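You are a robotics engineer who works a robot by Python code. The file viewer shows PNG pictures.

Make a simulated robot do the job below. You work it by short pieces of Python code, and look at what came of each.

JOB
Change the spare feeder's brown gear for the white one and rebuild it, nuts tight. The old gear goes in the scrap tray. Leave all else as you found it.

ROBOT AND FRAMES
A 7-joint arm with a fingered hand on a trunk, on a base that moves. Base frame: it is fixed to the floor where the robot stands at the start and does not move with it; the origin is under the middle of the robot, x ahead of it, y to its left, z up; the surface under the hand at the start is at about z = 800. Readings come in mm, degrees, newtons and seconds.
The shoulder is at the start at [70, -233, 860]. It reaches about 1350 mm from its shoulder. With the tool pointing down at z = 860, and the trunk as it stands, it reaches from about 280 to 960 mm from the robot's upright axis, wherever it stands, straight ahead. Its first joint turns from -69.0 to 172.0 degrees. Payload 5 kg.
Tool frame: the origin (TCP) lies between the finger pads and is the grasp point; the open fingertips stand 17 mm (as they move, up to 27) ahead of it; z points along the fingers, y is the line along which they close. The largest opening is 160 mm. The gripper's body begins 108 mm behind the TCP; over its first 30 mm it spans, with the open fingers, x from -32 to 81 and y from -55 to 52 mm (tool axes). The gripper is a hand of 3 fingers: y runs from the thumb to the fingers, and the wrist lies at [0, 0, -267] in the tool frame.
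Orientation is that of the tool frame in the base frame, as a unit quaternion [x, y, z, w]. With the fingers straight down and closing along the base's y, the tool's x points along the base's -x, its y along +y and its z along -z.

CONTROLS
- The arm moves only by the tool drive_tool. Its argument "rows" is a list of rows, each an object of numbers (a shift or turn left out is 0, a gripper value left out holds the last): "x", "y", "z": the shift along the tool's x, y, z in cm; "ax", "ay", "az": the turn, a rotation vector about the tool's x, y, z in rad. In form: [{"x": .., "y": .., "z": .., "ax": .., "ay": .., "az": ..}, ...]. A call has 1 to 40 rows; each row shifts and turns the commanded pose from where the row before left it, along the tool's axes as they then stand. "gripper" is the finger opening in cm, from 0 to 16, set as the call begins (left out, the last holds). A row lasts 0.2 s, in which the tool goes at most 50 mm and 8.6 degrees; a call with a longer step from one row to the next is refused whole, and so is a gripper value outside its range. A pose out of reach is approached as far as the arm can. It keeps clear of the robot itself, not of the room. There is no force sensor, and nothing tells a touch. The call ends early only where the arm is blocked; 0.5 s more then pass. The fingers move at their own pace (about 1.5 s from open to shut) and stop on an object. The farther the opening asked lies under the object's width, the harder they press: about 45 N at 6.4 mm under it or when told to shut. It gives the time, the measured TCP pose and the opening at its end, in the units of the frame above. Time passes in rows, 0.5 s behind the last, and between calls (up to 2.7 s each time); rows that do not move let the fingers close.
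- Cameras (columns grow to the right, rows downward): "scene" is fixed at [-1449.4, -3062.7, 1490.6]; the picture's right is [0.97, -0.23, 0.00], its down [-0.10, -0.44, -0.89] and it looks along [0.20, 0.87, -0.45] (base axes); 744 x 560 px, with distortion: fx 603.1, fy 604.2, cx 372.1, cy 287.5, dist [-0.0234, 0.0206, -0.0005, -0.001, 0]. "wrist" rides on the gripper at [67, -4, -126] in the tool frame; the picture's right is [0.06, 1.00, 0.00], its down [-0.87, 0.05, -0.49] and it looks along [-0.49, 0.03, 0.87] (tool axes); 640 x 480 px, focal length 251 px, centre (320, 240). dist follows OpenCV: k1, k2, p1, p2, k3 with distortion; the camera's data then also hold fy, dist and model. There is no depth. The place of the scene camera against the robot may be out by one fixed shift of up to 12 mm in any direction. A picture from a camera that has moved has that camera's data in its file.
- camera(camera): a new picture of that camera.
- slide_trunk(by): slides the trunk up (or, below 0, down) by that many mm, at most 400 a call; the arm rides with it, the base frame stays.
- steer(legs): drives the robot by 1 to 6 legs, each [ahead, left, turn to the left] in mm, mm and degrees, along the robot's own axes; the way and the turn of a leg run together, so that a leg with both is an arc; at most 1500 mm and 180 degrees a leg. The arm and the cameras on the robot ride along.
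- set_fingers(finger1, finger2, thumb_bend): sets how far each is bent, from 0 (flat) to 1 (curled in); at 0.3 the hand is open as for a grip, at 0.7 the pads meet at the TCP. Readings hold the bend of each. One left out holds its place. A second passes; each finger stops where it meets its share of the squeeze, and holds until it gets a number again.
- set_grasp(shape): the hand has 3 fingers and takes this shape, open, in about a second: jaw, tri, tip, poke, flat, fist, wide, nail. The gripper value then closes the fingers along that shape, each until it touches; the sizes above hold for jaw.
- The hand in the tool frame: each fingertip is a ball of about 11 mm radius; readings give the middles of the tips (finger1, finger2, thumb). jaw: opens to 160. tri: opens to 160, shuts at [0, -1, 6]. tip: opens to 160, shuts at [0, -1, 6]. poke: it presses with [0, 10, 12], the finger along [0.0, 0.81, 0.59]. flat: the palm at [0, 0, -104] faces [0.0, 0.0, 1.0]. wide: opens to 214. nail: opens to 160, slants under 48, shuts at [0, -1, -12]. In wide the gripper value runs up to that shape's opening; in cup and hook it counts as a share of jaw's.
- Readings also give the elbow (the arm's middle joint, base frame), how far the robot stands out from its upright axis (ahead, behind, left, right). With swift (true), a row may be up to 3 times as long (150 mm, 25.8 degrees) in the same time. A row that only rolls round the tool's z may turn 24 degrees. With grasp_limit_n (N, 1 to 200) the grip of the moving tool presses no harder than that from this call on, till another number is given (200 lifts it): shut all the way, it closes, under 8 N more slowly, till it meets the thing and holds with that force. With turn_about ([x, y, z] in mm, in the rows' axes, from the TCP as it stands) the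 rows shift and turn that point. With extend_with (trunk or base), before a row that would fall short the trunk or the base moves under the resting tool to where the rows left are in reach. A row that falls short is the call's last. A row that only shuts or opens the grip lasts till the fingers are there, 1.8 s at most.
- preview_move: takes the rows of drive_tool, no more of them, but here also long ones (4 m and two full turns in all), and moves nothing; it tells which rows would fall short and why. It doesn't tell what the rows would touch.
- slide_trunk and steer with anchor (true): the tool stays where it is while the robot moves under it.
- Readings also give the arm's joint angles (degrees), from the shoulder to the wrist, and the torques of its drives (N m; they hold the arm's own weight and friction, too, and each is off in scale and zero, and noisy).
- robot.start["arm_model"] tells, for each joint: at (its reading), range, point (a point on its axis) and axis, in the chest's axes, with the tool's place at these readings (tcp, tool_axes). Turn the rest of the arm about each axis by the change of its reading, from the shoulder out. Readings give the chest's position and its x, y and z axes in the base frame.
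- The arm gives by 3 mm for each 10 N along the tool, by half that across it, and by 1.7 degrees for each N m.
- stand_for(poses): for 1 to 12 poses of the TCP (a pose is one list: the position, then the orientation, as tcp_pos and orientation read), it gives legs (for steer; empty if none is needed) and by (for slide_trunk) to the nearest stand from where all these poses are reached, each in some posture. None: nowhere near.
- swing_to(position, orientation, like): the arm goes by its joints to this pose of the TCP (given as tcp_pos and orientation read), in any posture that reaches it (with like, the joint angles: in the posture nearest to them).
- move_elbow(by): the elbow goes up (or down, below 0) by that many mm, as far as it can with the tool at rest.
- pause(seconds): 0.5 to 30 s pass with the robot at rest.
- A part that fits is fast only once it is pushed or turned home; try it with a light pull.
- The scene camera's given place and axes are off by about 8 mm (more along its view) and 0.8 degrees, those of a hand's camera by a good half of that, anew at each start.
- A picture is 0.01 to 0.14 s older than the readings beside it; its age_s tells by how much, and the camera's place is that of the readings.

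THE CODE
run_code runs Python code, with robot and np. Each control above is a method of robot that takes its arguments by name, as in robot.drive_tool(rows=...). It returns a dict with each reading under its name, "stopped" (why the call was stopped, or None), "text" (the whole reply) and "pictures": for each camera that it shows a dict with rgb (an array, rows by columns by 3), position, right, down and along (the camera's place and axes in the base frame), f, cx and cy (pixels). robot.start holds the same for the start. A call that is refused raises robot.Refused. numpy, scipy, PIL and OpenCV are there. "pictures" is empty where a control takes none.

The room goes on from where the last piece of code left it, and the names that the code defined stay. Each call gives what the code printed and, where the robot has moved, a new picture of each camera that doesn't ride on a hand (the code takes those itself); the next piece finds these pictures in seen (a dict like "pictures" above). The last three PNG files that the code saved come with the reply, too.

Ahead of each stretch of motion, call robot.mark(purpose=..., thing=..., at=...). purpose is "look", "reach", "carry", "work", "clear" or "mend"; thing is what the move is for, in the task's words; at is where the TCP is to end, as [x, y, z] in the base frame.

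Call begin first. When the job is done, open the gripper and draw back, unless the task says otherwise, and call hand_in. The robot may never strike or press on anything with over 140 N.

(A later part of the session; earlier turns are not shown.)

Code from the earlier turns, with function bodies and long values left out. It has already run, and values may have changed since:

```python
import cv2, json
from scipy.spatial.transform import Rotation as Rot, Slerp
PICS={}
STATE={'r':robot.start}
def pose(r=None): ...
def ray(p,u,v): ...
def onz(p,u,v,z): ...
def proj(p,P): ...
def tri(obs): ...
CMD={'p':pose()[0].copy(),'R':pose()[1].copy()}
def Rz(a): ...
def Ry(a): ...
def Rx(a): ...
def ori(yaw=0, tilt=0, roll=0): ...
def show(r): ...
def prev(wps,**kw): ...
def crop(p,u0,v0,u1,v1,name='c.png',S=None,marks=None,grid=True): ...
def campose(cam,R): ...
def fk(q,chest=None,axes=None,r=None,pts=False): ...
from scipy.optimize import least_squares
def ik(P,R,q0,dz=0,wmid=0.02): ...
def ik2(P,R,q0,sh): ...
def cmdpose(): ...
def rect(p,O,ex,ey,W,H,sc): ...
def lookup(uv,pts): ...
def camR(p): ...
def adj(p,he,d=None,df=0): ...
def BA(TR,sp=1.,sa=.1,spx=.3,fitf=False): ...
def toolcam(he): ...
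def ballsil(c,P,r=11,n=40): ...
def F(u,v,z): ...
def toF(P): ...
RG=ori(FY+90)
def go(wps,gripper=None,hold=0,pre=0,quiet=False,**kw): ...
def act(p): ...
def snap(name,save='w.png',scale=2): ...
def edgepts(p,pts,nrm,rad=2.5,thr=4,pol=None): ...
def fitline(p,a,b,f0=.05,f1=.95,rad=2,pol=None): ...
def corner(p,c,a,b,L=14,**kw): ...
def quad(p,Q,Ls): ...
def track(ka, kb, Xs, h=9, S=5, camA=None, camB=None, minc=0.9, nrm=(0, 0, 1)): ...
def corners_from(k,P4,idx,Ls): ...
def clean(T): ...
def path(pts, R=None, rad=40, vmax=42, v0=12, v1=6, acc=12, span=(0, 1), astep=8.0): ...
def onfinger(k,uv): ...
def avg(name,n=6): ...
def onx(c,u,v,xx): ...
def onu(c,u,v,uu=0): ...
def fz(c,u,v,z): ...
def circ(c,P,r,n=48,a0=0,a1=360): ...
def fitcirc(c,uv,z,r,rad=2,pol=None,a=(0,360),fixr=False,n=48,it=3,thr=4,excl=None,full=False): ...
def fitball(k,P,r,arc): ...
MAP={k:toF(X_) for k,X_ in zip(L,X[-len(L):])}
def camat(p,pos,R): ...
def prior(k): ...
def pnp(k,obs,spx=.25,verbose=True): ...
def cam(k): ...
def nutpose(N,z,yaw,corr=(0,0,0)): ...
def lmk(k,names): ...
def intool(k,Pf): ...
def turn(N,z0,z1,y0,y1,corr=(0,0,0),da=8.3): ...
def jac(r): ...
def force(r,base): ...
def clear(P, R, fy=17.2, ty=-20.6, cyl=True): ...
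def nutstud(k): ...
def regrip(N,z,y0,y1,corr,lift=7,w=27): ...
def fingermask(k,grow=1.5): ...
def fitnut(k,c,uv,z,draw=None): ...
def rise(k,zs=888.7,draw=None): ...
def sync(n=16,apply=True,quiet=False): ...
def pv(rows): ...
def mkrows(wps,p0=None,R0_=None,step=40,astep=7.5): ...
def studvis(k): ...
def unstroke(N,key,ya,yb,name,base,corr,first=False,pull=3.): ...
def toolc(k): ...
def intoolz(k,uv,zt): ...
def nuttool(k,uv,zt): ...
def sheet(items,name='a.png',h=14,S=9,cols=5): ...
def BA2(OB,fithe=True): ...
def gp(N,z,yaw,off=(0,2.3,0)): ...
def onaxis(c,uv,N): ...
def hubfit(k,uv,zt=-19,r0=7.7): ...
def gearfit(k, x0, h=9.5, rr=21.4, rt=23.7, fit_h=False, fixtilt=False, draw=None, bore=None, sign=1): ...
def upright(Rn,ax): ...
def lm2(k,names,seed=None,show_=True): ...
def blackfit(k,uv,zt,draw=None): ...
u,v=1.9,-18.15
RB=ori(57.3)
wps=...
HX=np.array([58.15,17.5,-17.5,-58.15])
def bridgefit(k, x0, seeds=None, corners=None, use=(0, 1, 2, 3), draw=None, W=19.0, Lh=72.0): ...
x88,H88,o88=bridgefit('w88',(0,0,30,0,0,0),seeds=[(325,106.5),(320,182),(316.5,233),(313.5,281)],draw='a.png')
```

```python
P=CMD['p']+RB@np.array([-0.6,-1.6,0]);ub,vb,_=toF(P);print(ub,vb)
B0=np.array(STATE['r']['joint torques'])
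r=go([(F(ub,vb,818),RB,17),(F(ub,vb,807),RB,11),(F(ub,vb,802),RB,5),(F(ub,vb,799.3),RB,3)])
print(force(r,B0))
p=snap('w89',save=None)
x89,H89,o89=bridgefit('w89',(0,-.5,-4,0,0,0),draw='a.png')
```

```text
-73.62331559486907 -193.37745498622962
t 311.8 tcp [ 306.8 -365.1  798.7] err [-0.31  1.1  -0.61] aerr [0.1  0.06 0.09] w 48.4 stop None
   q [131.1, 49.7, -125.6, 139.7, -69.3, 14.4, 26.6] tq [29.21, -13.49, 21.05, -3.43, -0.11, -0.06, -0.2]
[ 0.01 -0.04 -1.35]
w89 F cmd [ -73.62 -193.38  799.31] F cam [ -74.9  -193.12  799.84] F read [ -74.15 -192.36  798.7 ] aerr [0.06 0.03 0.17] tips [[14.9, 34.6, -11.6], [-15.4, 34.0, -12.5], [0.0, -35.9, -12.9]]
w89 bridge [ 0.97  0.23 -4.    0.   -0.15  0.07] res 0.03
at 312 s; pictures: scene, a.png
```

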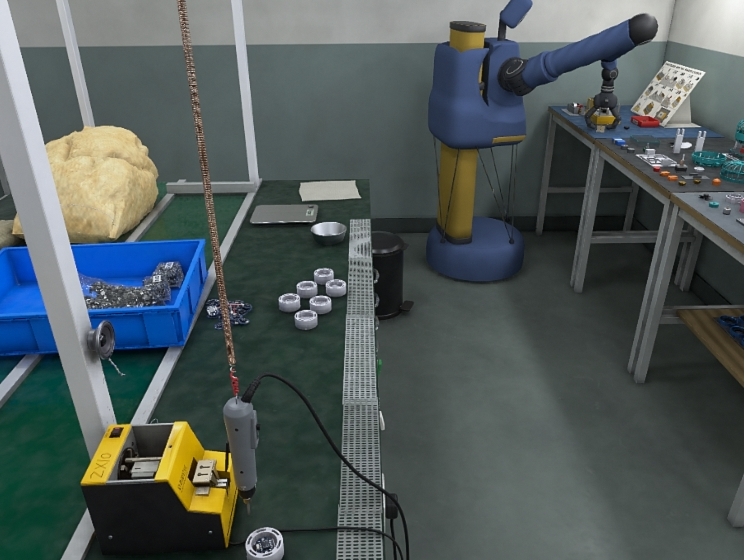

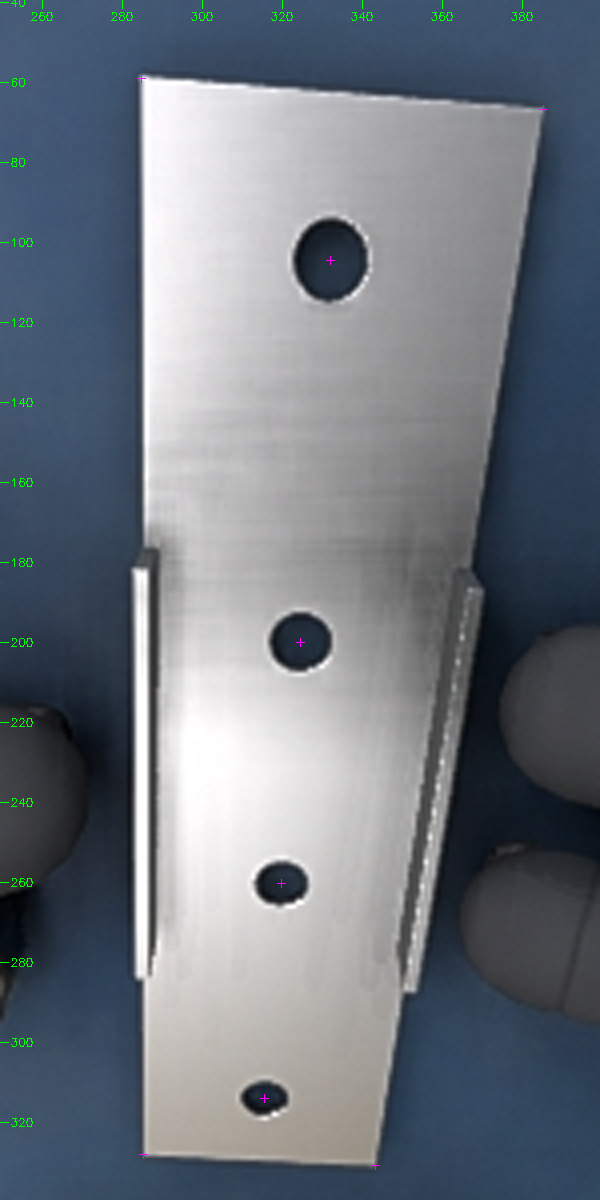

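```python
r=go([(F(ub,vb,798.7),RB)],gripper=0,grasp_limit_n=7,hold=5)
print(r['width'],r['fingertips'])
p=snap('w90',save=None)
x90,H90,o90=bridgefit('w90',x89,draw='b.png')
```

```text
t 313.3 tcp [ 306.8 -366.9  798.6] err [-0.31 -0.7  -0.11] aerr [ 0.15 -0.04  0.09] w 34.9 stop None
   q [131.1, 49.8, -125.7, 139.7, -69.4, 14.3, 26.6] tq [29.03, -13.32, 21.73, -3.74, -0.14, -0.23, -0.13]
34.9 [[15.3, 27.4, -12.6], [-15.0, 27.1, -12.2], [-0.2, -29.4, -12.9]]
w90 F cmd [ -73.62 -193.38  798.71] F cam [ -75.84 -192.04  798.63] F read [ -73.79 -194.12  798.6 ] aerr [0.14 0.03 0.09] tips [[15.3, 27.4, -12.6], [-15.0, 27.1, -12.2], [-0.2, -29.4, -12.9]]
w90 bridge [ 0.37 -0.7  -4.46 -0.   -0.08 -0.05] res 0.09
at 313 s; pictures: scene, b.png
```

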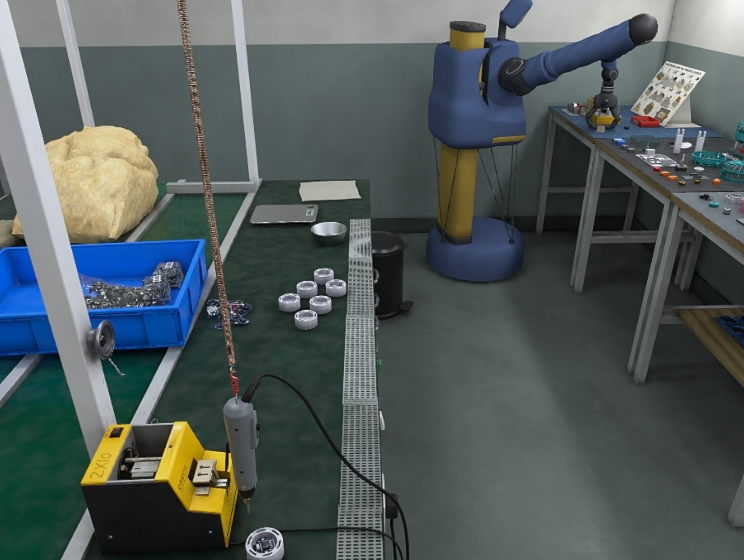

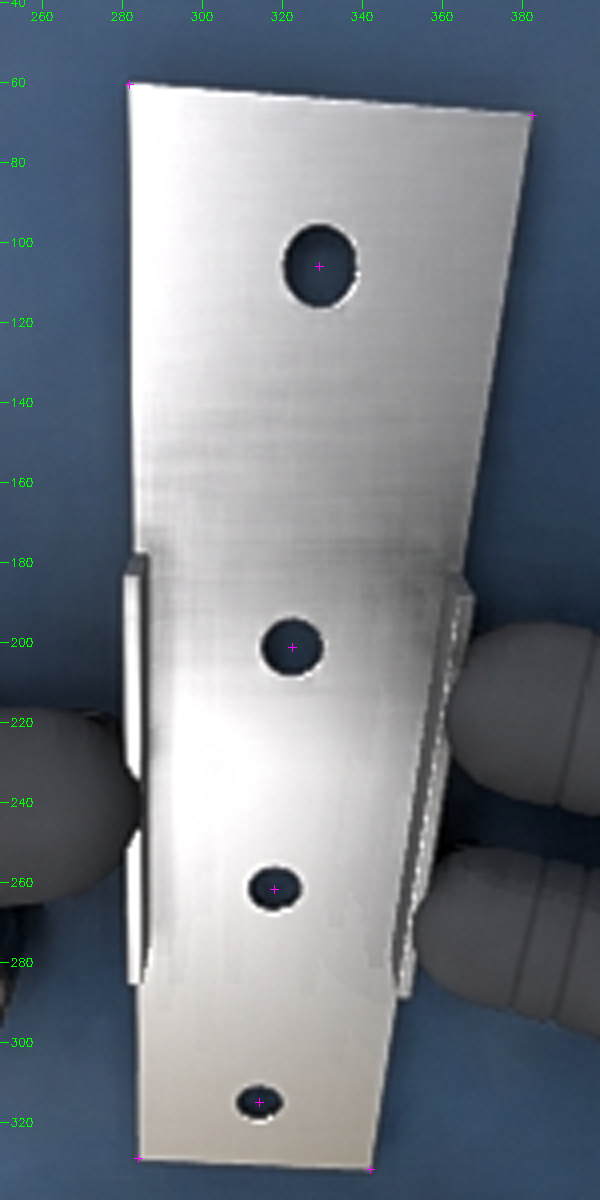

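```python
robot.mark(purpose='carry',thing='the bridge plate onto its studs',at=[float(x) for x in F(1,-2,870)])
r=go([(F(ub,vb,804),RB,6),(F(ub,vb,820),RB,8)])
def bcorners(k,x,W=19.,Lh=72.):
    c=toolc(k);fl=np.array([1,-1,-1.]);R=Rot.from_euler('xyz',x[3:6],degrees=True).as_matrix()
    return proj(c,(x[:3]+np.array([[Lh,-W,0],[Lh,W,0],[-Lh,W,0],[-Lh,-W,0]])@R.T)*fl)
p=snap('w91',save=None)
x91,H91,o91=bridgefit('w91',x90,draw='a.png')
```

```text
t 314.4 tcp [ 307.2 -365.3  820.8] err [0.09 0.9  0.79] aerr [ 0.15 -0.04  0.09] w 34.4 stop None
   q [132.9, 50.1, -124.3, 139.7, -70.5, 17.1, 26.6] tq [29.39, -14.89, 21.79, -4.09, -0.23, 0.21, -0.2]
w91 F cmd [ -73.62 -193.38  820.01] F cam [ -75.84 -192.6   822.2 ] F read [ -73.71 -192.48  820.8 ] aerr [ 0.16 -0.06  0.1 ] tips [[15.3, 27.4, -12.6], [-15.0, 27.1, -12.2], [-0.2, -29.4, -12.9]]
w91 bridge [ 0.38 -0.83 -4.31  0.    0.03 -0.03] res 0.08
at 314 s; pictures: scene, a.png
```

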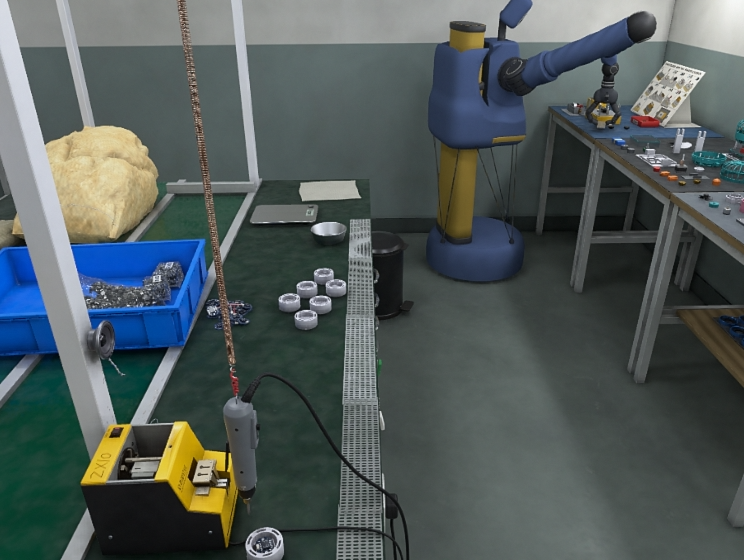

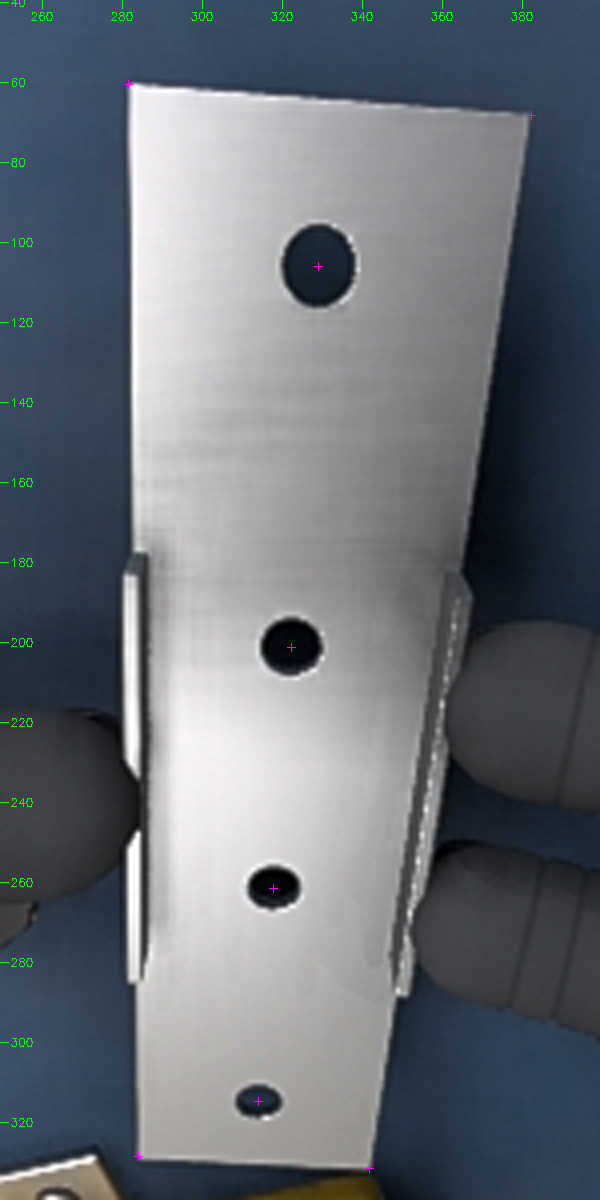

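```python
RB2=ori(78.4)
wps=path([F(ub,vb,930),F(0.3,-1.5,930),F(0.3,-1.5,892)],RB2,rad=[24,22],vmax=30,v0=10,v1=5,acc=8,span=(0.3,0.8))
print([toF(w[0]).round(0).tolist() for w in wps])
r=go(wps,hold=1)
p=snap('w92'); avg('w92',2)
crop('w92',250,40,400,340,'a.png',S=4)
```

```text
[[-74.0, -193.0, 829.0], [-74.0, -193.0, 846.0], [-74.0, -193.0, 870.0], [-74.0, -193.0, 898.0], [-71.0, -187.0, 924.0], [-62.0, -163.0, 930.0], [-52.0, -137.0, 930.0], [-42.0, -111.0, 930.0], [-32.0, -85.0, 930.0], [-22.0, -59.0, 930.0], [-12.0, -33.0, 930.0], [-2.0, -8.0, 926.0], [0.0, -2.0, 909.0], [0.0, -2.0, 897.0], [0.0, -2.0, 892.0]]
t 317.8 tcp [ 418.4 -192.1  891.9] err [ 1.16  0.42 -0.12] aerr [-0.09 -0.07 -0.17] w 34.4 stop None
   q [131.0, 28.5, -117.4, 121.5, -66.3, 26.8, 11.3] tq [37.27, -6.45, 23.42, -8.19, -0.15, 0.09, -0.13]
w92 F cmd [  0.34  -1.48 892.02] F cam [  0.79  -0.99 893.57] F read [  1.39  -0.84 891.9 ] aerr [ 0.05 -0.07 -0.08] tips [[15.3, 27.4, -12.6], [-15.0, 27.1, -12.2], [-0.2, -29.4, -12.9]]
[80, 86, 76]
at 318 s; pictures: scene, w.png, a.png
```

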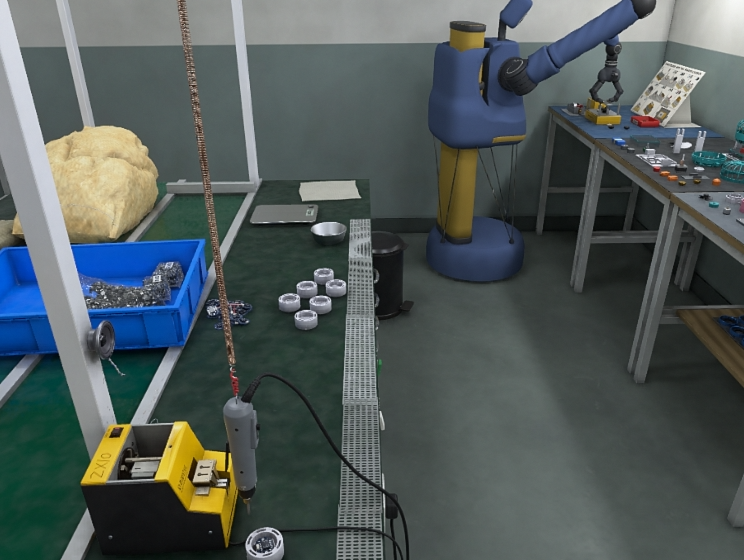

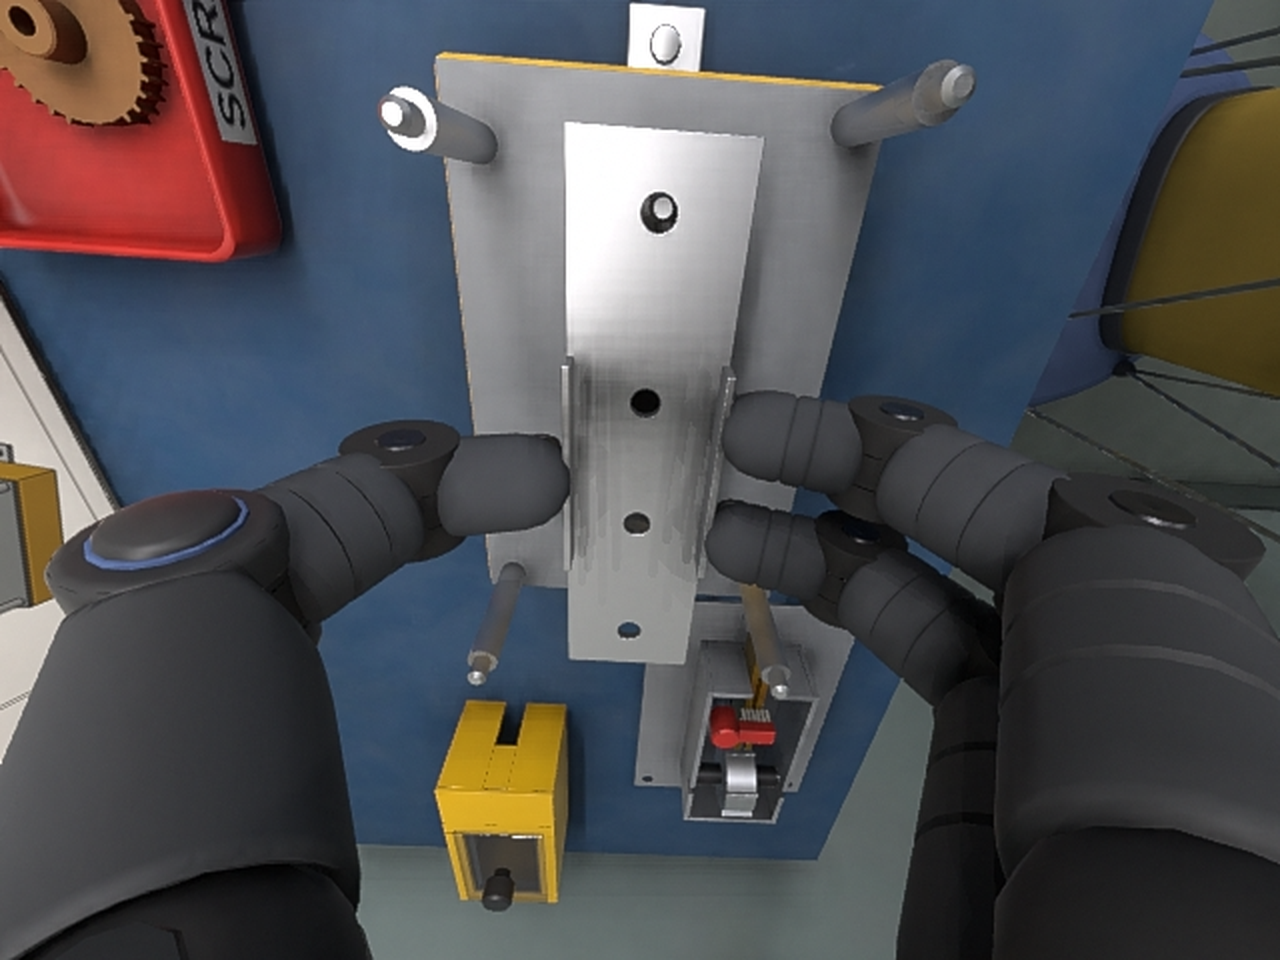

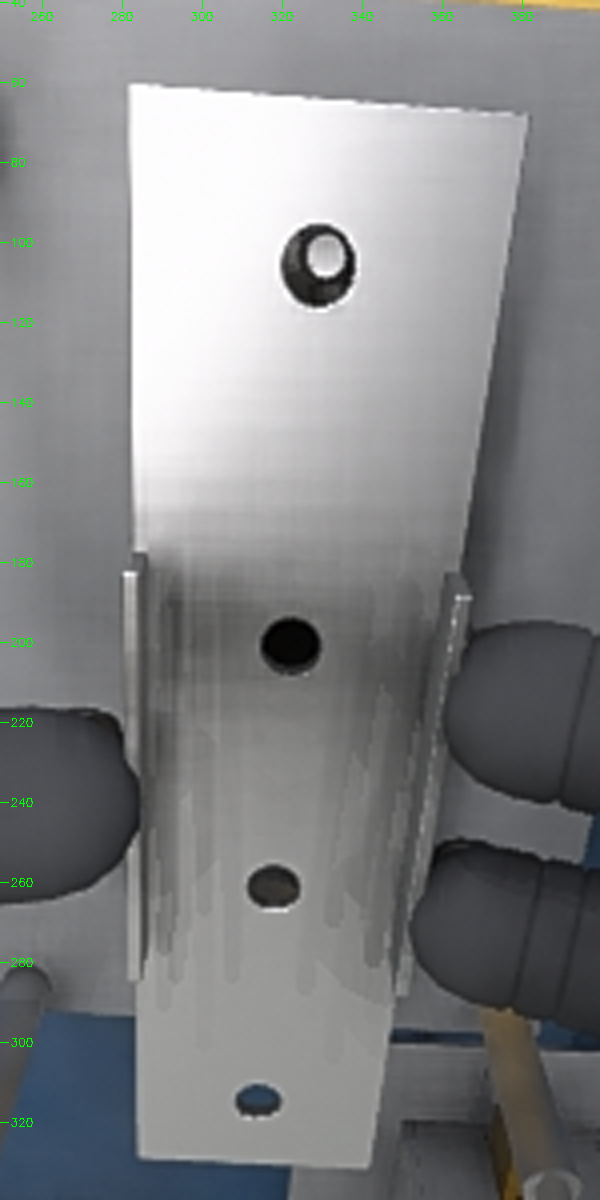

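```python
x92,H92,o92=bridgefit('w92',x91)
L=lm2('w92',['studR','pinFR','pinNR','pinFL','pinNL'],seed=dict(studR=(331,103.3),pinFR=(196,56),pinNR=(479.5,42),pinFL=(238,339),pinNL=(390,345.5)))
```

```text
w92 bridge [ 0.4  -0.85 -4.24  0.    0.02 -0.03] res 0.03
   studR [331.33 104.22] [331.05 103.6 ] 2.03
   pinFR [196.93  57.46] [195.54  56.37] 1.8
   pinNR [479.58  42.64] [478.52  40.98] 2.54
   pinFL [238.34 339.27] [237.84 338.58] 3.03
   pinNL [389.97 346.16] [389.46 345.32] 2.95
at 318 s; pictures: b.png
```

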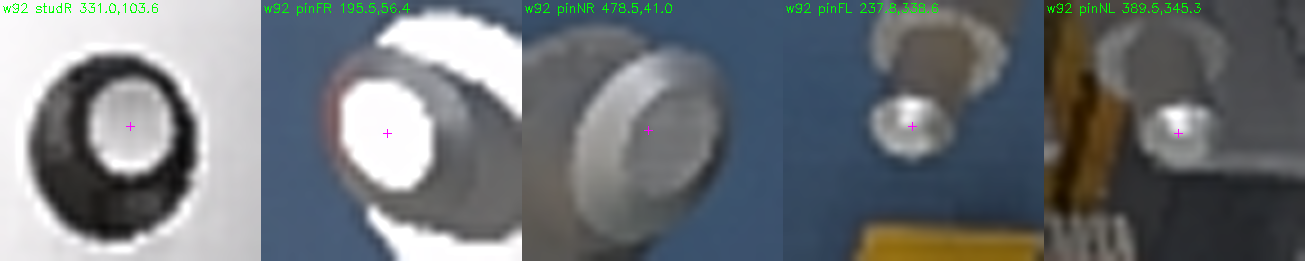

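```python
L['pinNR']=L['pinNR']+np.array([671-648,141-130])/9;L['pinFL']=L['pinFL']+np.array([0,13])/9;L['pinNL']=L['pinNL']+np.array([2,13])/9
pnp('w92',[(MAP[n],q) for n,q in L.items()])
for n,h in zip(['studR','axK','axB','studL'],H92): print(n,intool('w92',MAP[n]),h)
```

```text
w92 pnp F [  0.94  -0.78 891.97] true-cmd [ 0.6   0.71 -0.06] ang [ 0.09 -0.03 -0.05] d [-0.12  0.17 -0.77  0.1   0.02  0.08] res px 0.26
studR [59.27  0.21  3.95] [58.55 -0.89 -4.25]
axK [18.71  0.36 16.54] [17.9  -0.86 -4.24]
axB [-16.29   0.56  15.96] [-17.1   -0.85  -4.23]
studL [-57.03   0.55   4.38] [-57.75  -0.82  -4.22]
at 318 s; pictures: none, as the robot has not moved
```

```python
u,v=0.34-1.05,-1.48-0.85
RB2=ori(78.5)
B0=np.array(STATE['r']['joint torques'])
r=go([(F(u,v,889.5),RB2,3),(F(u,v,884),RB2,2),(F(u,v,878),RB2,3)])
print(force(r,B0))
p=snap('w93',save=None)
crop('w93',250,40,400,340,'a.png',S=4)
x93,H93,o93=bridgefit('w93',x92,use=(0,1,2))
```

```text
t 319.4 tcp [ 416.6 -193.1  878.6] err [0.52 0.1  0.58] aerr [-0.09 -0.07 -0.27] w 34.2 stop None
   q [130.0, 28.6, -117.6, 122.2, -66.0, 25.4, 11.8] tq [37.53, -6.06, 23.54, -7.68, -0.16, 0.37, -0.13]
[-1.01 -0.28  0.74]
w93 F cmd [ -0.67  -2.38 878.02] F cam [ -1.84  -2.76 878.48] F read [ -0.18  -2.18 878.6 ] aerr [ 0.04 -0.15 -0.17] tips [[15.3, 27.4, -12.6], [-15.0, 27.1, -12.2], [-0.2, -29.4, -12.9]]
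w93 bridge [ 0.26 -1.02 -3.66  0.   -0.95 -0.27] res 0.13
at 319 s; pictures: scene, a.png
```

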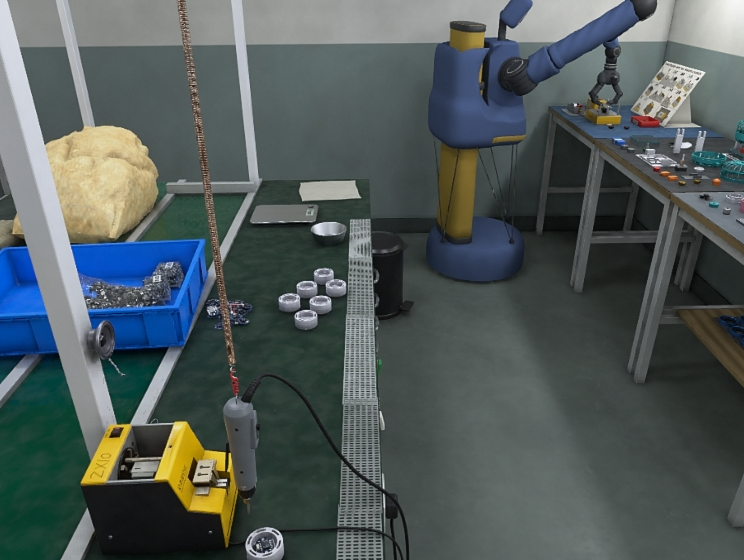

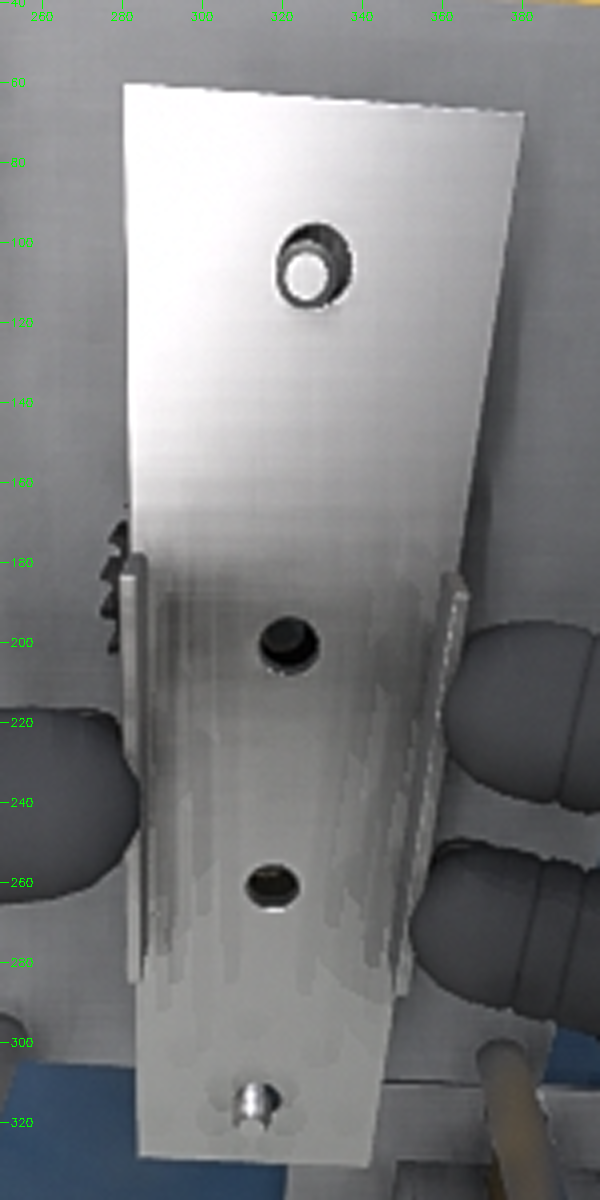

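```python
u,v=-0.1,-1.95
r=go([(F(u,v,876.5),RB2,2),(F(u,v,869.8),RB2,1.7)])
print(force(r,B0))
p=snap('w94',save=None)
crop('w94',250,40,400,340,'a.png',S=4)
x94,H94,o94=bridgefit('w94',x92,use=(0,1,2))
```

```text
t 320.8 tcp [ 417.1 -193.5  869.8] err [ 0.35 -0.57 -0.02] aerr [-0.    0.   -0.27] w 34.2 stop None
   q [129.3, 28.5, -117.7, 122.3, -65.8, 24.6, 11.9] tq [38.24, -6.54, 23.85, -7.6, -0.05, -0.18, -0.15]
[0.76 0.47 0.41]
w94 F cmd [ -0.06  -1.98 869.82] F cam [ -0.31  -2.39 871.  ] F read [  0.39  -2.47 869.8 ] aerr [ 0.16 -0.07 -0.13] tips [[15.3, 27.4, -12.6], [-15.0, 27.1, -12.2], [-0.2, -29.4, -12.9]]
w94 bridge [ 0.38 -0.97 -3.86  0.   -0.34  0.01] res 0.16
at 321 s; pictures: scene, a.png
```

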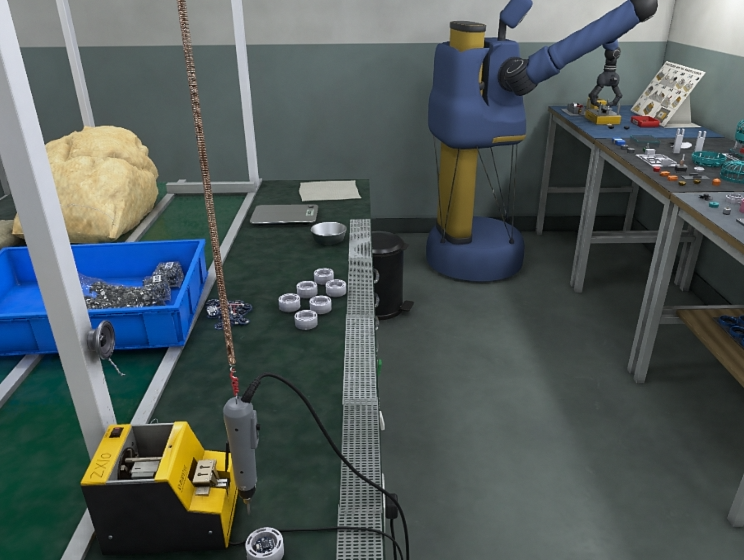

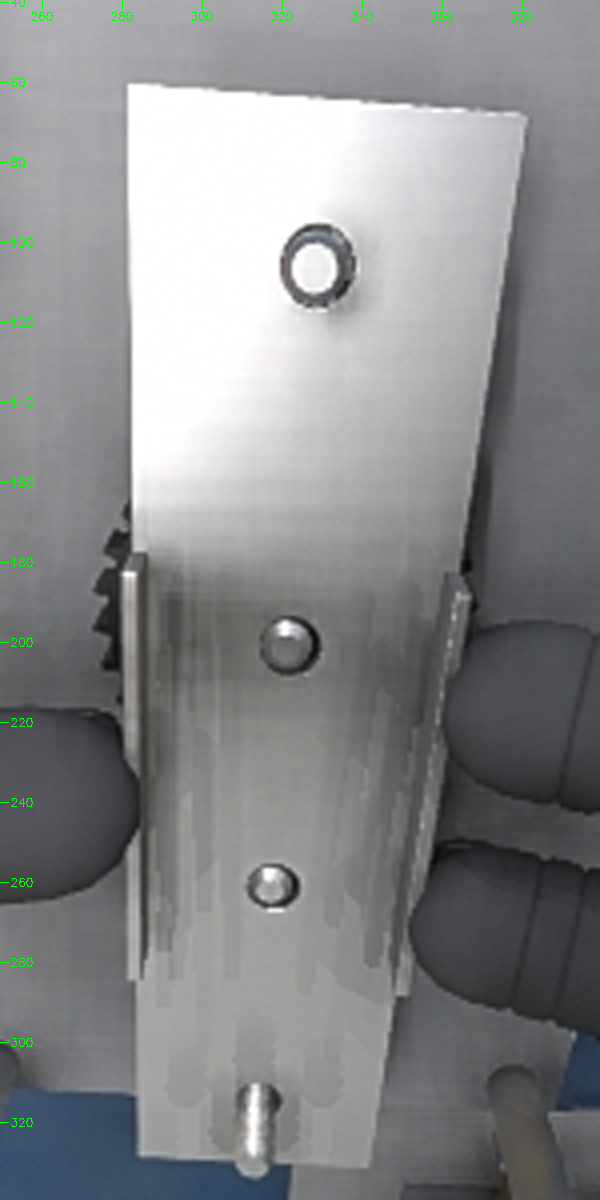

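```python
r=go([(F(u,v,868.8),RB2)])
print(force(r,B0))
robot.mark(purpose='clear',thing='the bridge plate',at=[float(x) for x in F(u,v,900)])
r=go([],gripper=48,hold=2)
p=snap('w95'); avg('w95',2)
L=lm2('w95',['studR','studL','pinFR','axK','axB'],show_=False); pnp('w95',[(MAP[n],q) for n,q in L.items() if not n.startswith('ax')])
def platez(k):
    c=cam(k);Q=np.array([F(-18.7,-73.9,874.3),F(19.3,-74,874.3),F(19.8,70,874.3),F(-18.2,70.1,874.3)]);uv=proj(c,Q)
    C=[corner(PICS[k],uv[i],uv[i-1],uv[(i+1)%4],L=L_,rad=3) for i,L_ in zip(range(4),(30,30,18,18))]
    W=np.array([fz(c,*q,874.3) for q in C]);print(k,W.round(2).tolist(),'length',(W[2,1]+W[3,1]-W[0,1]-W[1,1])/2)
platez('w95')
for k in ('w49','w50','w51'):
    try:
        print(k,toF(PICS[k]['cp']));L=lm2(k,['studR','studL','pinFR'],show_=False); pnp(k,[(MAP[n],q) for n,q in L.items()]);platez(k)
    except Exception as e: print(e)
```

```text
t 321.1 tcp [ 416.7 -192.6  869.6] err [-0.05  0.33  0.78] aerr [-0.    0.   -0.27] w 34.2 stop None
   q [129.2, 28.5, -117.7, 122.3, -65.7, 24.5, 11.9] tq [38.19, -6.91, 23.55, -9.0, -0.23, -0.17, -0.19]
[0.99 0.02 0.76]
t 322.3 tcp [ 416.9 -192.3  869.4] err [0.15 0.63 0.58] aerr [-0.    0.   -0.27] w 48.4 stop None
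   q [129.1, 28.5, -117.7, 122.2, -65.7, 24.5, 11.9] tq [37.47, -6.79, 23.43, -6.88, -0.15, -0.02, -0.18]
w95 F cmd [ -0.06  -1.98 868.82] F cam [ -0.68  -1.68 868.64] F read [ -0.04  -1.33 869.4 ] aerr [ 0.01 -0.12 -0.2 ] tips [[15.0, 35.0, -12.0], [-14.9, 34.9, -12.5], [0.3, -34.8, -12.6]]
[86, 77, 85]
   studR [329.41 107.21] [329.23 105.66] 1.99
   studL [313.71 333.5 ] [313.39 333.02] 1.91
   pinFR [155.34  47.65] [155.16  45.82] 1.75
   axK [322.02 202.8 ] [321.86 200.83] 2.89
   axB [318.08 264.19] [317.65 262.7 ] 1.84
w95 pnp F [ -0.46  -1.11 869.15] true-cmd [-0.4   0.87  0.33] ang [-0.04 -0.07 -0.21] d [-0.02  0.41  0.14 -0.06 -0.    0.02] res px 0.18
w95 [[-18.72, -73.55, 874.3], [18.79, -73.84, 874.3], [19.64, 69.91, 874.3], [-18.15, 69.91, 874.3]] length 143.60585090484312
w49 [  1.03  -2.01 920.04]
   studR [331.31 104.82] [331.52 104.79] 2.0
   studL [318.03 277.14] [317.93 277.64] 1.99
   pinFR [226.93  67.89] [227.18  68.  ] 1.79
w49 pnp F [  1.96  -1.74 921.73] true-cmd [0.93 0.27 1.68] ang [ 0.01 -0.02 -0.06] d [ 0.95  0.02  0.23 -0.04 -0.01  0.03] res px 0.24
w49 [[-18.5, -74.34, 874.3], [18.96, -74.79, 874.3], [20.68, 68.74, 874.3], [-17.17, 69.18, 874.3]] length 143.53077489529863
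w50 [  0.25  -1.96 886.26]
   studR [331.77 105.65] [330.74 106.18] 2.01
   studL [315.34 309.03] [314.71 309.51] 1.94
   pinFR [191.53  55.74] [190.73  56.94] 1.77
w50 pnp F [  0.3   -1.67 888.21] true-cmd [0.05 0.29 1.95] ang [ 0.09 -0.04  0.03] d [-0.41 -0.23  0.02 -0.04 -0.   -0.02] res px 0.23
w50 [[-18.47, -74.33, 874.3], [19.01, -74.75, 874.3], [20.7, 68.78, 874.3], [-17.12, 70.0, 874.3]] length 143.9328435519639
w51 [  0.25  -1.96 886.26]
   studR [332.56 105.76] [331.76 106.14] 2.01
   studL [315.85 309.05] [315.36 309.44] 1.95
   pinFR [192.53  55.88] [191.98  56.74] 1.77
w51 pnp F [  0.72  -1.6  888.23] true-cmd [0.47 0.36 1.97] ang [ 0.1  -0.05  0.04] d [-0.31 -0.17  0.02 -0.04 -0.   -0.01] res px 0.17
w51 [[-18.38, -74.39, 874.3], [19.21, -74.73, 874.3], [20.78, 68.85, 874.3], [-17.14, 70.6, 874.3]] length 144.28770523078208
at 322 s; pictures: scene, w.png
```

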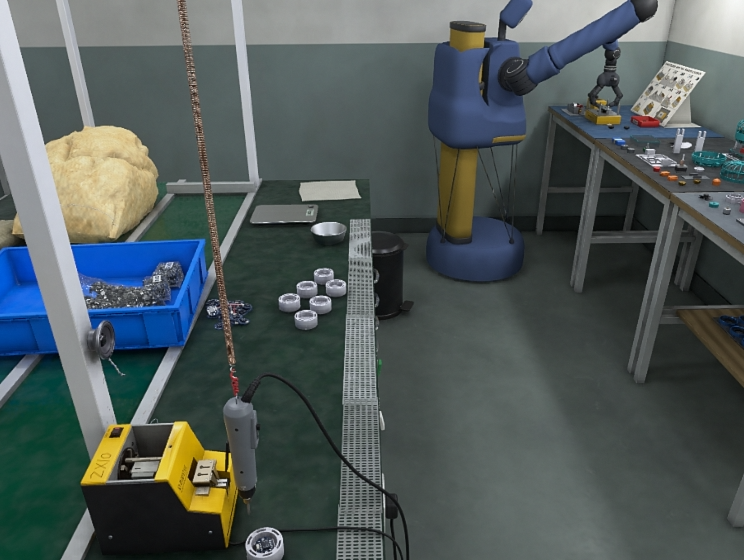

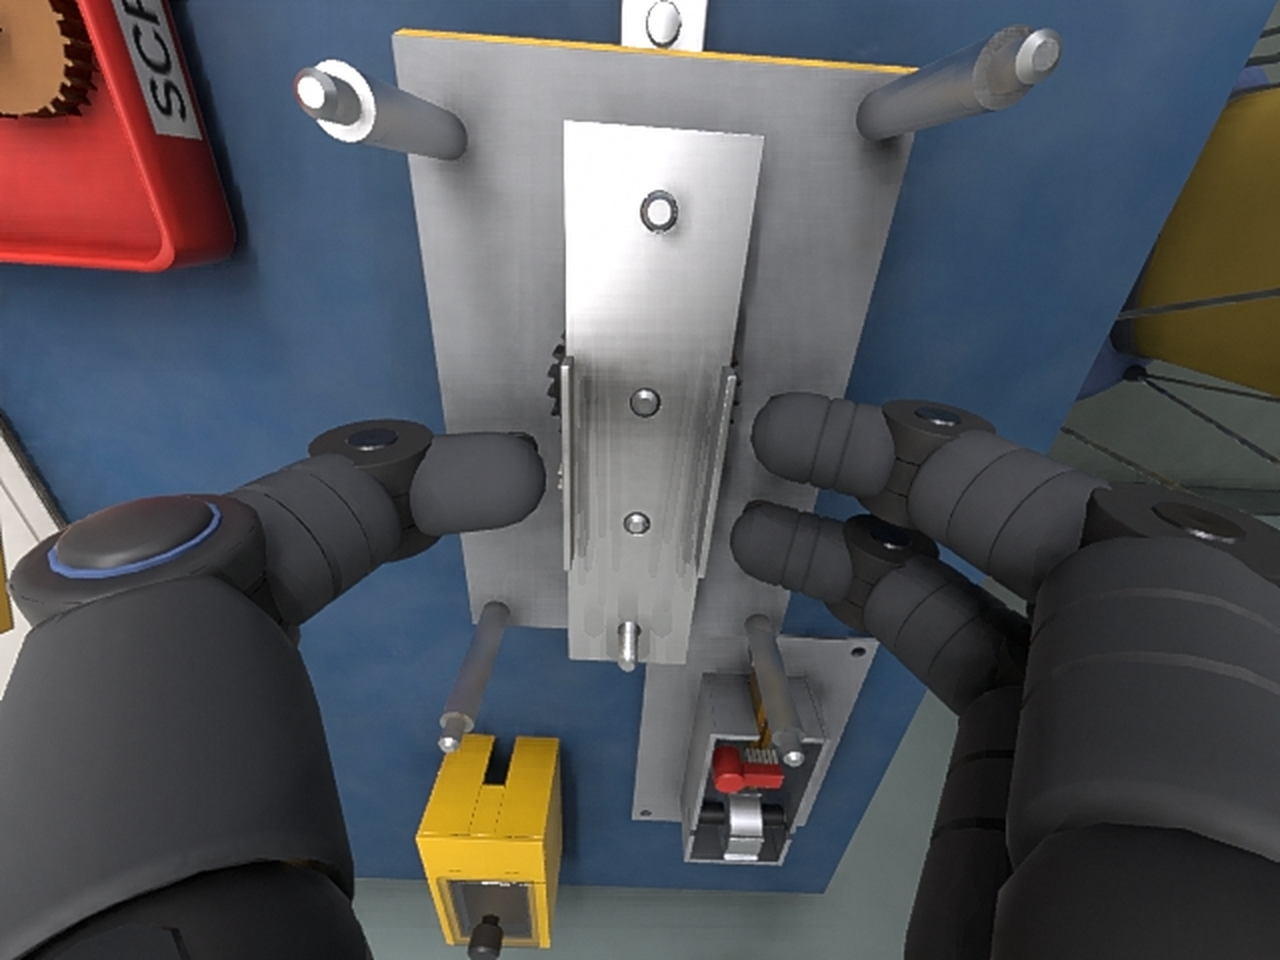

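```python
c=cam('w81')
for nm,uv in (('R',(363,322.5)),('L',(271.3,304.3))):
    q,r_=fitcirc(c,uv,814.8,3.3,rad=2.5,pol=(1,1,1));print(nm,q,r_,fz(c,*q,814.8))
    globals()['NB'+nm]=fz(c,*q,814.8)
robot.mark(purpose='clear',thing='the bridge plate',at=[float(x) for x in F(0,-20,930)])
r=go(path([F(u,v,905),F(-2,-22,932)],ori(76),rad=18,vmax=30,v0=8,v1=10,acc=10,span=(.5,1)))
P,R=gp(NBR,850,63)
robot.mark(purpose='reach',thing='the first thumb nut',at=[float(x) for x in gp(NBR,816.5,63)[0]])
r=robot.set_grasp(shape='tri');STATE['r']=r;print(r['width'],r['stopped'])
sync()
```

```text
R [362.97 322.65] 3.130485075439093 [ -18.92 -185.39  814.8 ]
L [271.32 304.56] 3.092732113835027 [  52.94 -199.57  814.8 ]
t 323.7 tcp [ 411.7 -211.9  931. ] err [ 0.77  0.23 -1.02] aerr [-0.18 -0.14  0.28] w 48.4 stop None
   q [134.5, 30.7, -116.6, 121.8, -68.7, 30.5, 11.3] tq [36.77, -7.68, 22.7, -8.3, -0.23, 0.06, -0.2]
157.4 None
sync: cmd-mine F [-0.04 -0.02  0.18] [ 0.01 -0.01 -0.01] tips [[14.9, 87.0, 6.8], [-14.9, 86.0, 6.9], [0.0, -91.0, 5.0]] rms 0.27
at 325 s; pictures: scene
```

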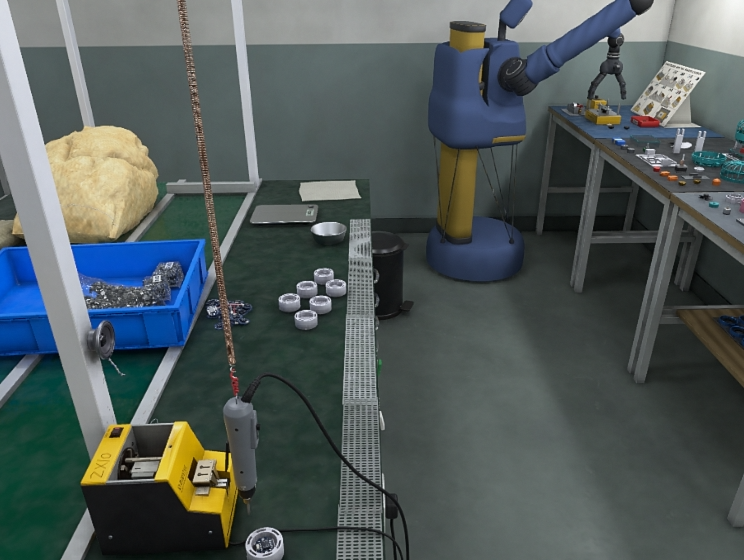

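```python
P,R=gp(NBR,840,63);ur,vr,_=toF(P)
wps=path([F(ur,vr,934),P],R,rad=55,vmax=40,v0=12,v1=8,acc=11,span=(0,.8))
print([toF(w[0]).round(0).tolist() for w in wps])
r=go(wps,gripper=30,grasp_limit_n=30)
p=snap('w96',save=None); avg('w96',2)
crop('w96',250,150,400,300,'a.png')
for k in ['w30','w31','w31b','w32','w33','w34','w35','w36','w44','w45_7','w46','w47','w48']: print(k,toF(PICS[k]['cp']),PICS[k]['w'],np.degrees(np.arctan2(-PICS[k]['cR'][1,0],-PICS[k]['cR'][0,0])).round(1))
```

```text
[[-3.0, -34.0, 932.0], [-5.0, -56.0, 933.0], [-8.0, -88.0, 933.0], [-11.0, -127.0, 933.0], [-15.0, -164.0, 926.0], [-17.0, -185.0, 895.0], [-17.0, -186.0, 866.0], [-17.0, -186.0, 848.0], [-17.0, -186.0, 840.0]]
t 326.9 tcp [ 365.4 -369.1  839.5] err [ 1.05  0.99 -0.46] aerr [0.1  0.06 0.35] w 33.0 stop None
   q [133.6, 47.8, -125.8, 131.7, -70.6, 19.6, 14.6] tq [31.92, -14.0, 22.61, -5.81, -0.04, -0.1, -0.15]
w96 F cmd [ -16.74 -185.98  839.96] F cam [ -16.59 -185.13  840.47] F read [ -15.9 -184.8  839.5] aerr [ 0.05 -0.04  0.32] tips [[15.3, 25.6, 6.2], [-15.1, 25.1, 6.2], [-0.1, -29.7, 5.3]]
[70, 73, 68]
w30 [  3.56 -61.11 893.8 ] 18.9 63.0
w31 [ -0.86 -61.89 916.  ] 61.5 -75.0
w31b [ -0.86 -61.89 916.  ] 61.5 -75.0
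w32 [ -3.69 -58.81 922.83] 29.2 -74.8
w33 [ -1.07 -61.64 892.23] 25.8 -75.0
w34 [  3.42 -61.25 894.33] 17.5 63.0
w35 [  3.4  -61.15 896.96] 17.5 63.0
w36 [  3.77 -61.52 896.26] 17.2 63.0
w44 [ -0.79  56.8  891.73] 17.7 -115.0
w45_7 [ -0.99  56.4  896.84] 17.2 -115.0
w46 [ -0.99  56.4  922.04] 17.7 -115.0
w47 [  55.73 -197.72  816.26] 17.8 150.0
w48 [  55.73 -197.72  817.46] 25.7 150.0
at 327 s; pictures: scene, a.png
```

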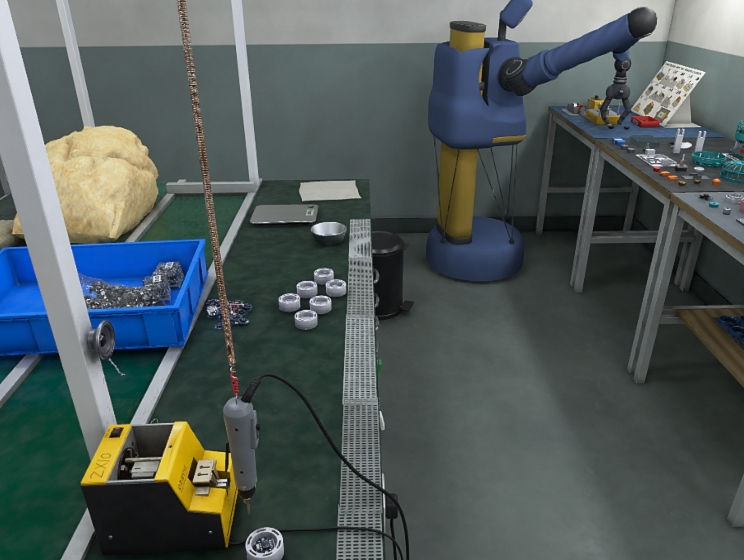

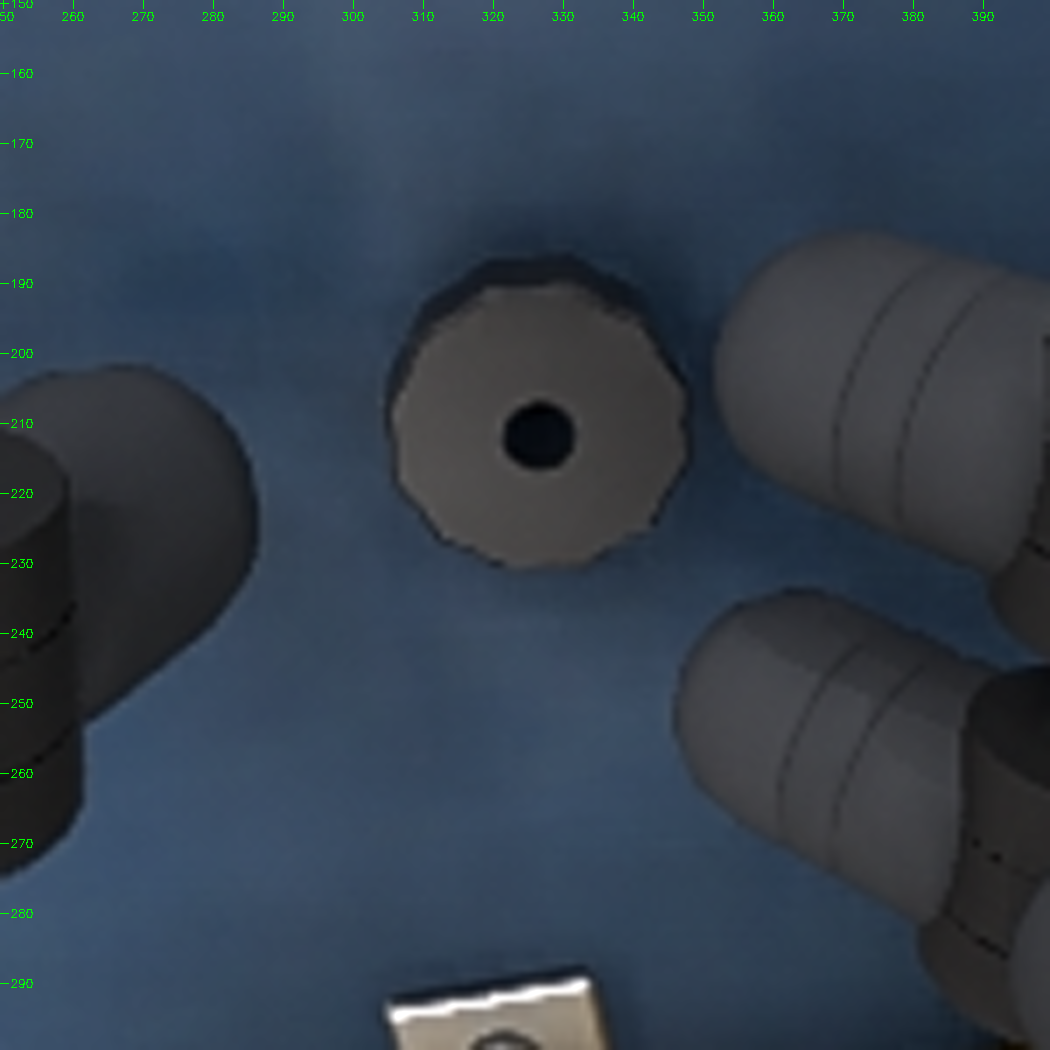

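```python
def nuthole(k,uv,zt):
    c=toolc(k);q,rb=fitcirc(c,uv,-zt,3.2,rad=2.5,pol=(1,1,1));return q.round(2),round(rb,2),intoolz(k,q,zt).round(2)
print(nuthole('w96',(326.6,212),25.7)); print(nuttool('w96',(326.6,212),25.7))
for k in ('w46','w47','w48','w38','w39'):
    try: print(k,toF(PICS[k]['cp']),PICS[k]['w'],nuthole(k,(325,226),2.5),nuttool(k,(325,226),2.5))
    except Exception as e: print(k,e)
```

```text
(array([326.54, 211.92]), np.float64(3.2), array([-0.15,  3.19, 25.7 ]))
(array([ 0.03,  3.17, 25.7 ]), array([-0.58,  3.24, 27.14]), np.float64(23.43316128091565))
w46 [ -0.99  56.4  922.04] 17.7 (array([323.53, 225.49]), np.float64(3.28), array([1.71, 0.97, 2.5 ])) (array([0.47, 3.81, 2.5 ]), array([  8.66,   2.71, -13.92]), np.float64(0.4272504832024815))
w47 [  55.73 -197.72  816.26] 17.8 (array([325.83, 227.64]), np.float64(2.97), array([0.5, 2.3, 2.5])) (array([0.44, 1.13, 2.5 ]), array([ 5.94,  0.64, -8.54]), np.float64(29.1420805835976))
w48 [  55.73 -197.72  817.46] 25.7 (array([324.2 , 227.28]), np.float64(2.93), array([0.66, 1.41, 2.5 ])) (array([0.72, 1.47, 2.5 ]), array([ 4.22,  1.14, -4.54]), np.float64(23.729318860665007))
w38 [  3.73 -60.85 921.96] 16.0 (array([325.59, 228.43]), np.float64(3.22), array([0.01, 2.21, 2.5 ])) (array([0.49, 2.02, 2.5 ]), array([ 2.66,  1.8 , -1.84]), np.float64(16.69868224881539))
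w39 [ -17.73 -185.6   814.47] 16.6 (array([325.46, 228.39]), np.float64(3.24), array([0.03, 2.14, 2.5 ])) (array([0.54, 1.8 , 2.5 ]), array([ 2.15,  1.64, -0.72]), np.float64(18.294898604940997))
at 327 s; pictures: none, as the robot has not moved
```

```python
R=CMD['R'];P=CMD['p']+R@np.array([-0.3,0.9,0]);ur,vr,_=toF(P)
B0=np.array(STATE['r']['joint torques'])
r=go([(F(ur,vr,824),R,9),(F(ur,vr,816),R,4)],gripper=27)
print(force(r,B0))
p=snap('w97',save=None); print(nuthole('w97',(325.5,227),3))
crop('w97',250,150,400,300,'a.png')
```

```text
t 328.1 tcp [ 363.8 -367.7  819. ] err [0.12 1.72 3.04] aerr [-0.    0.    0.35] w 27.4 stop None
   q [131.4, 47.7, -126.0, 132.2, -69.9, 17.1, 15.2] tq [30.03, -14.33, 20.29, -3.47, 0.18, 0.45, -0.2]
[-2.11  0.59 -4.93]
w97 F cmd [ -17.52 -185.45  815.96] F cam [ -19.1  -185.53  819.62] F read [ -17.74 -183.74  819.  ] aerr [ 0.03 -0.21  0.43] tips [[14.5, 23.8, 6.4], [-14.3, 23.7, 6.0], [-0.4, -26.3, 4.9]]
(array([323.22, 225.6 ]), np.float64(3.19), array([1.39, 0.83, 3.  ]))
at 328 s; pictures: scene, a.png
```

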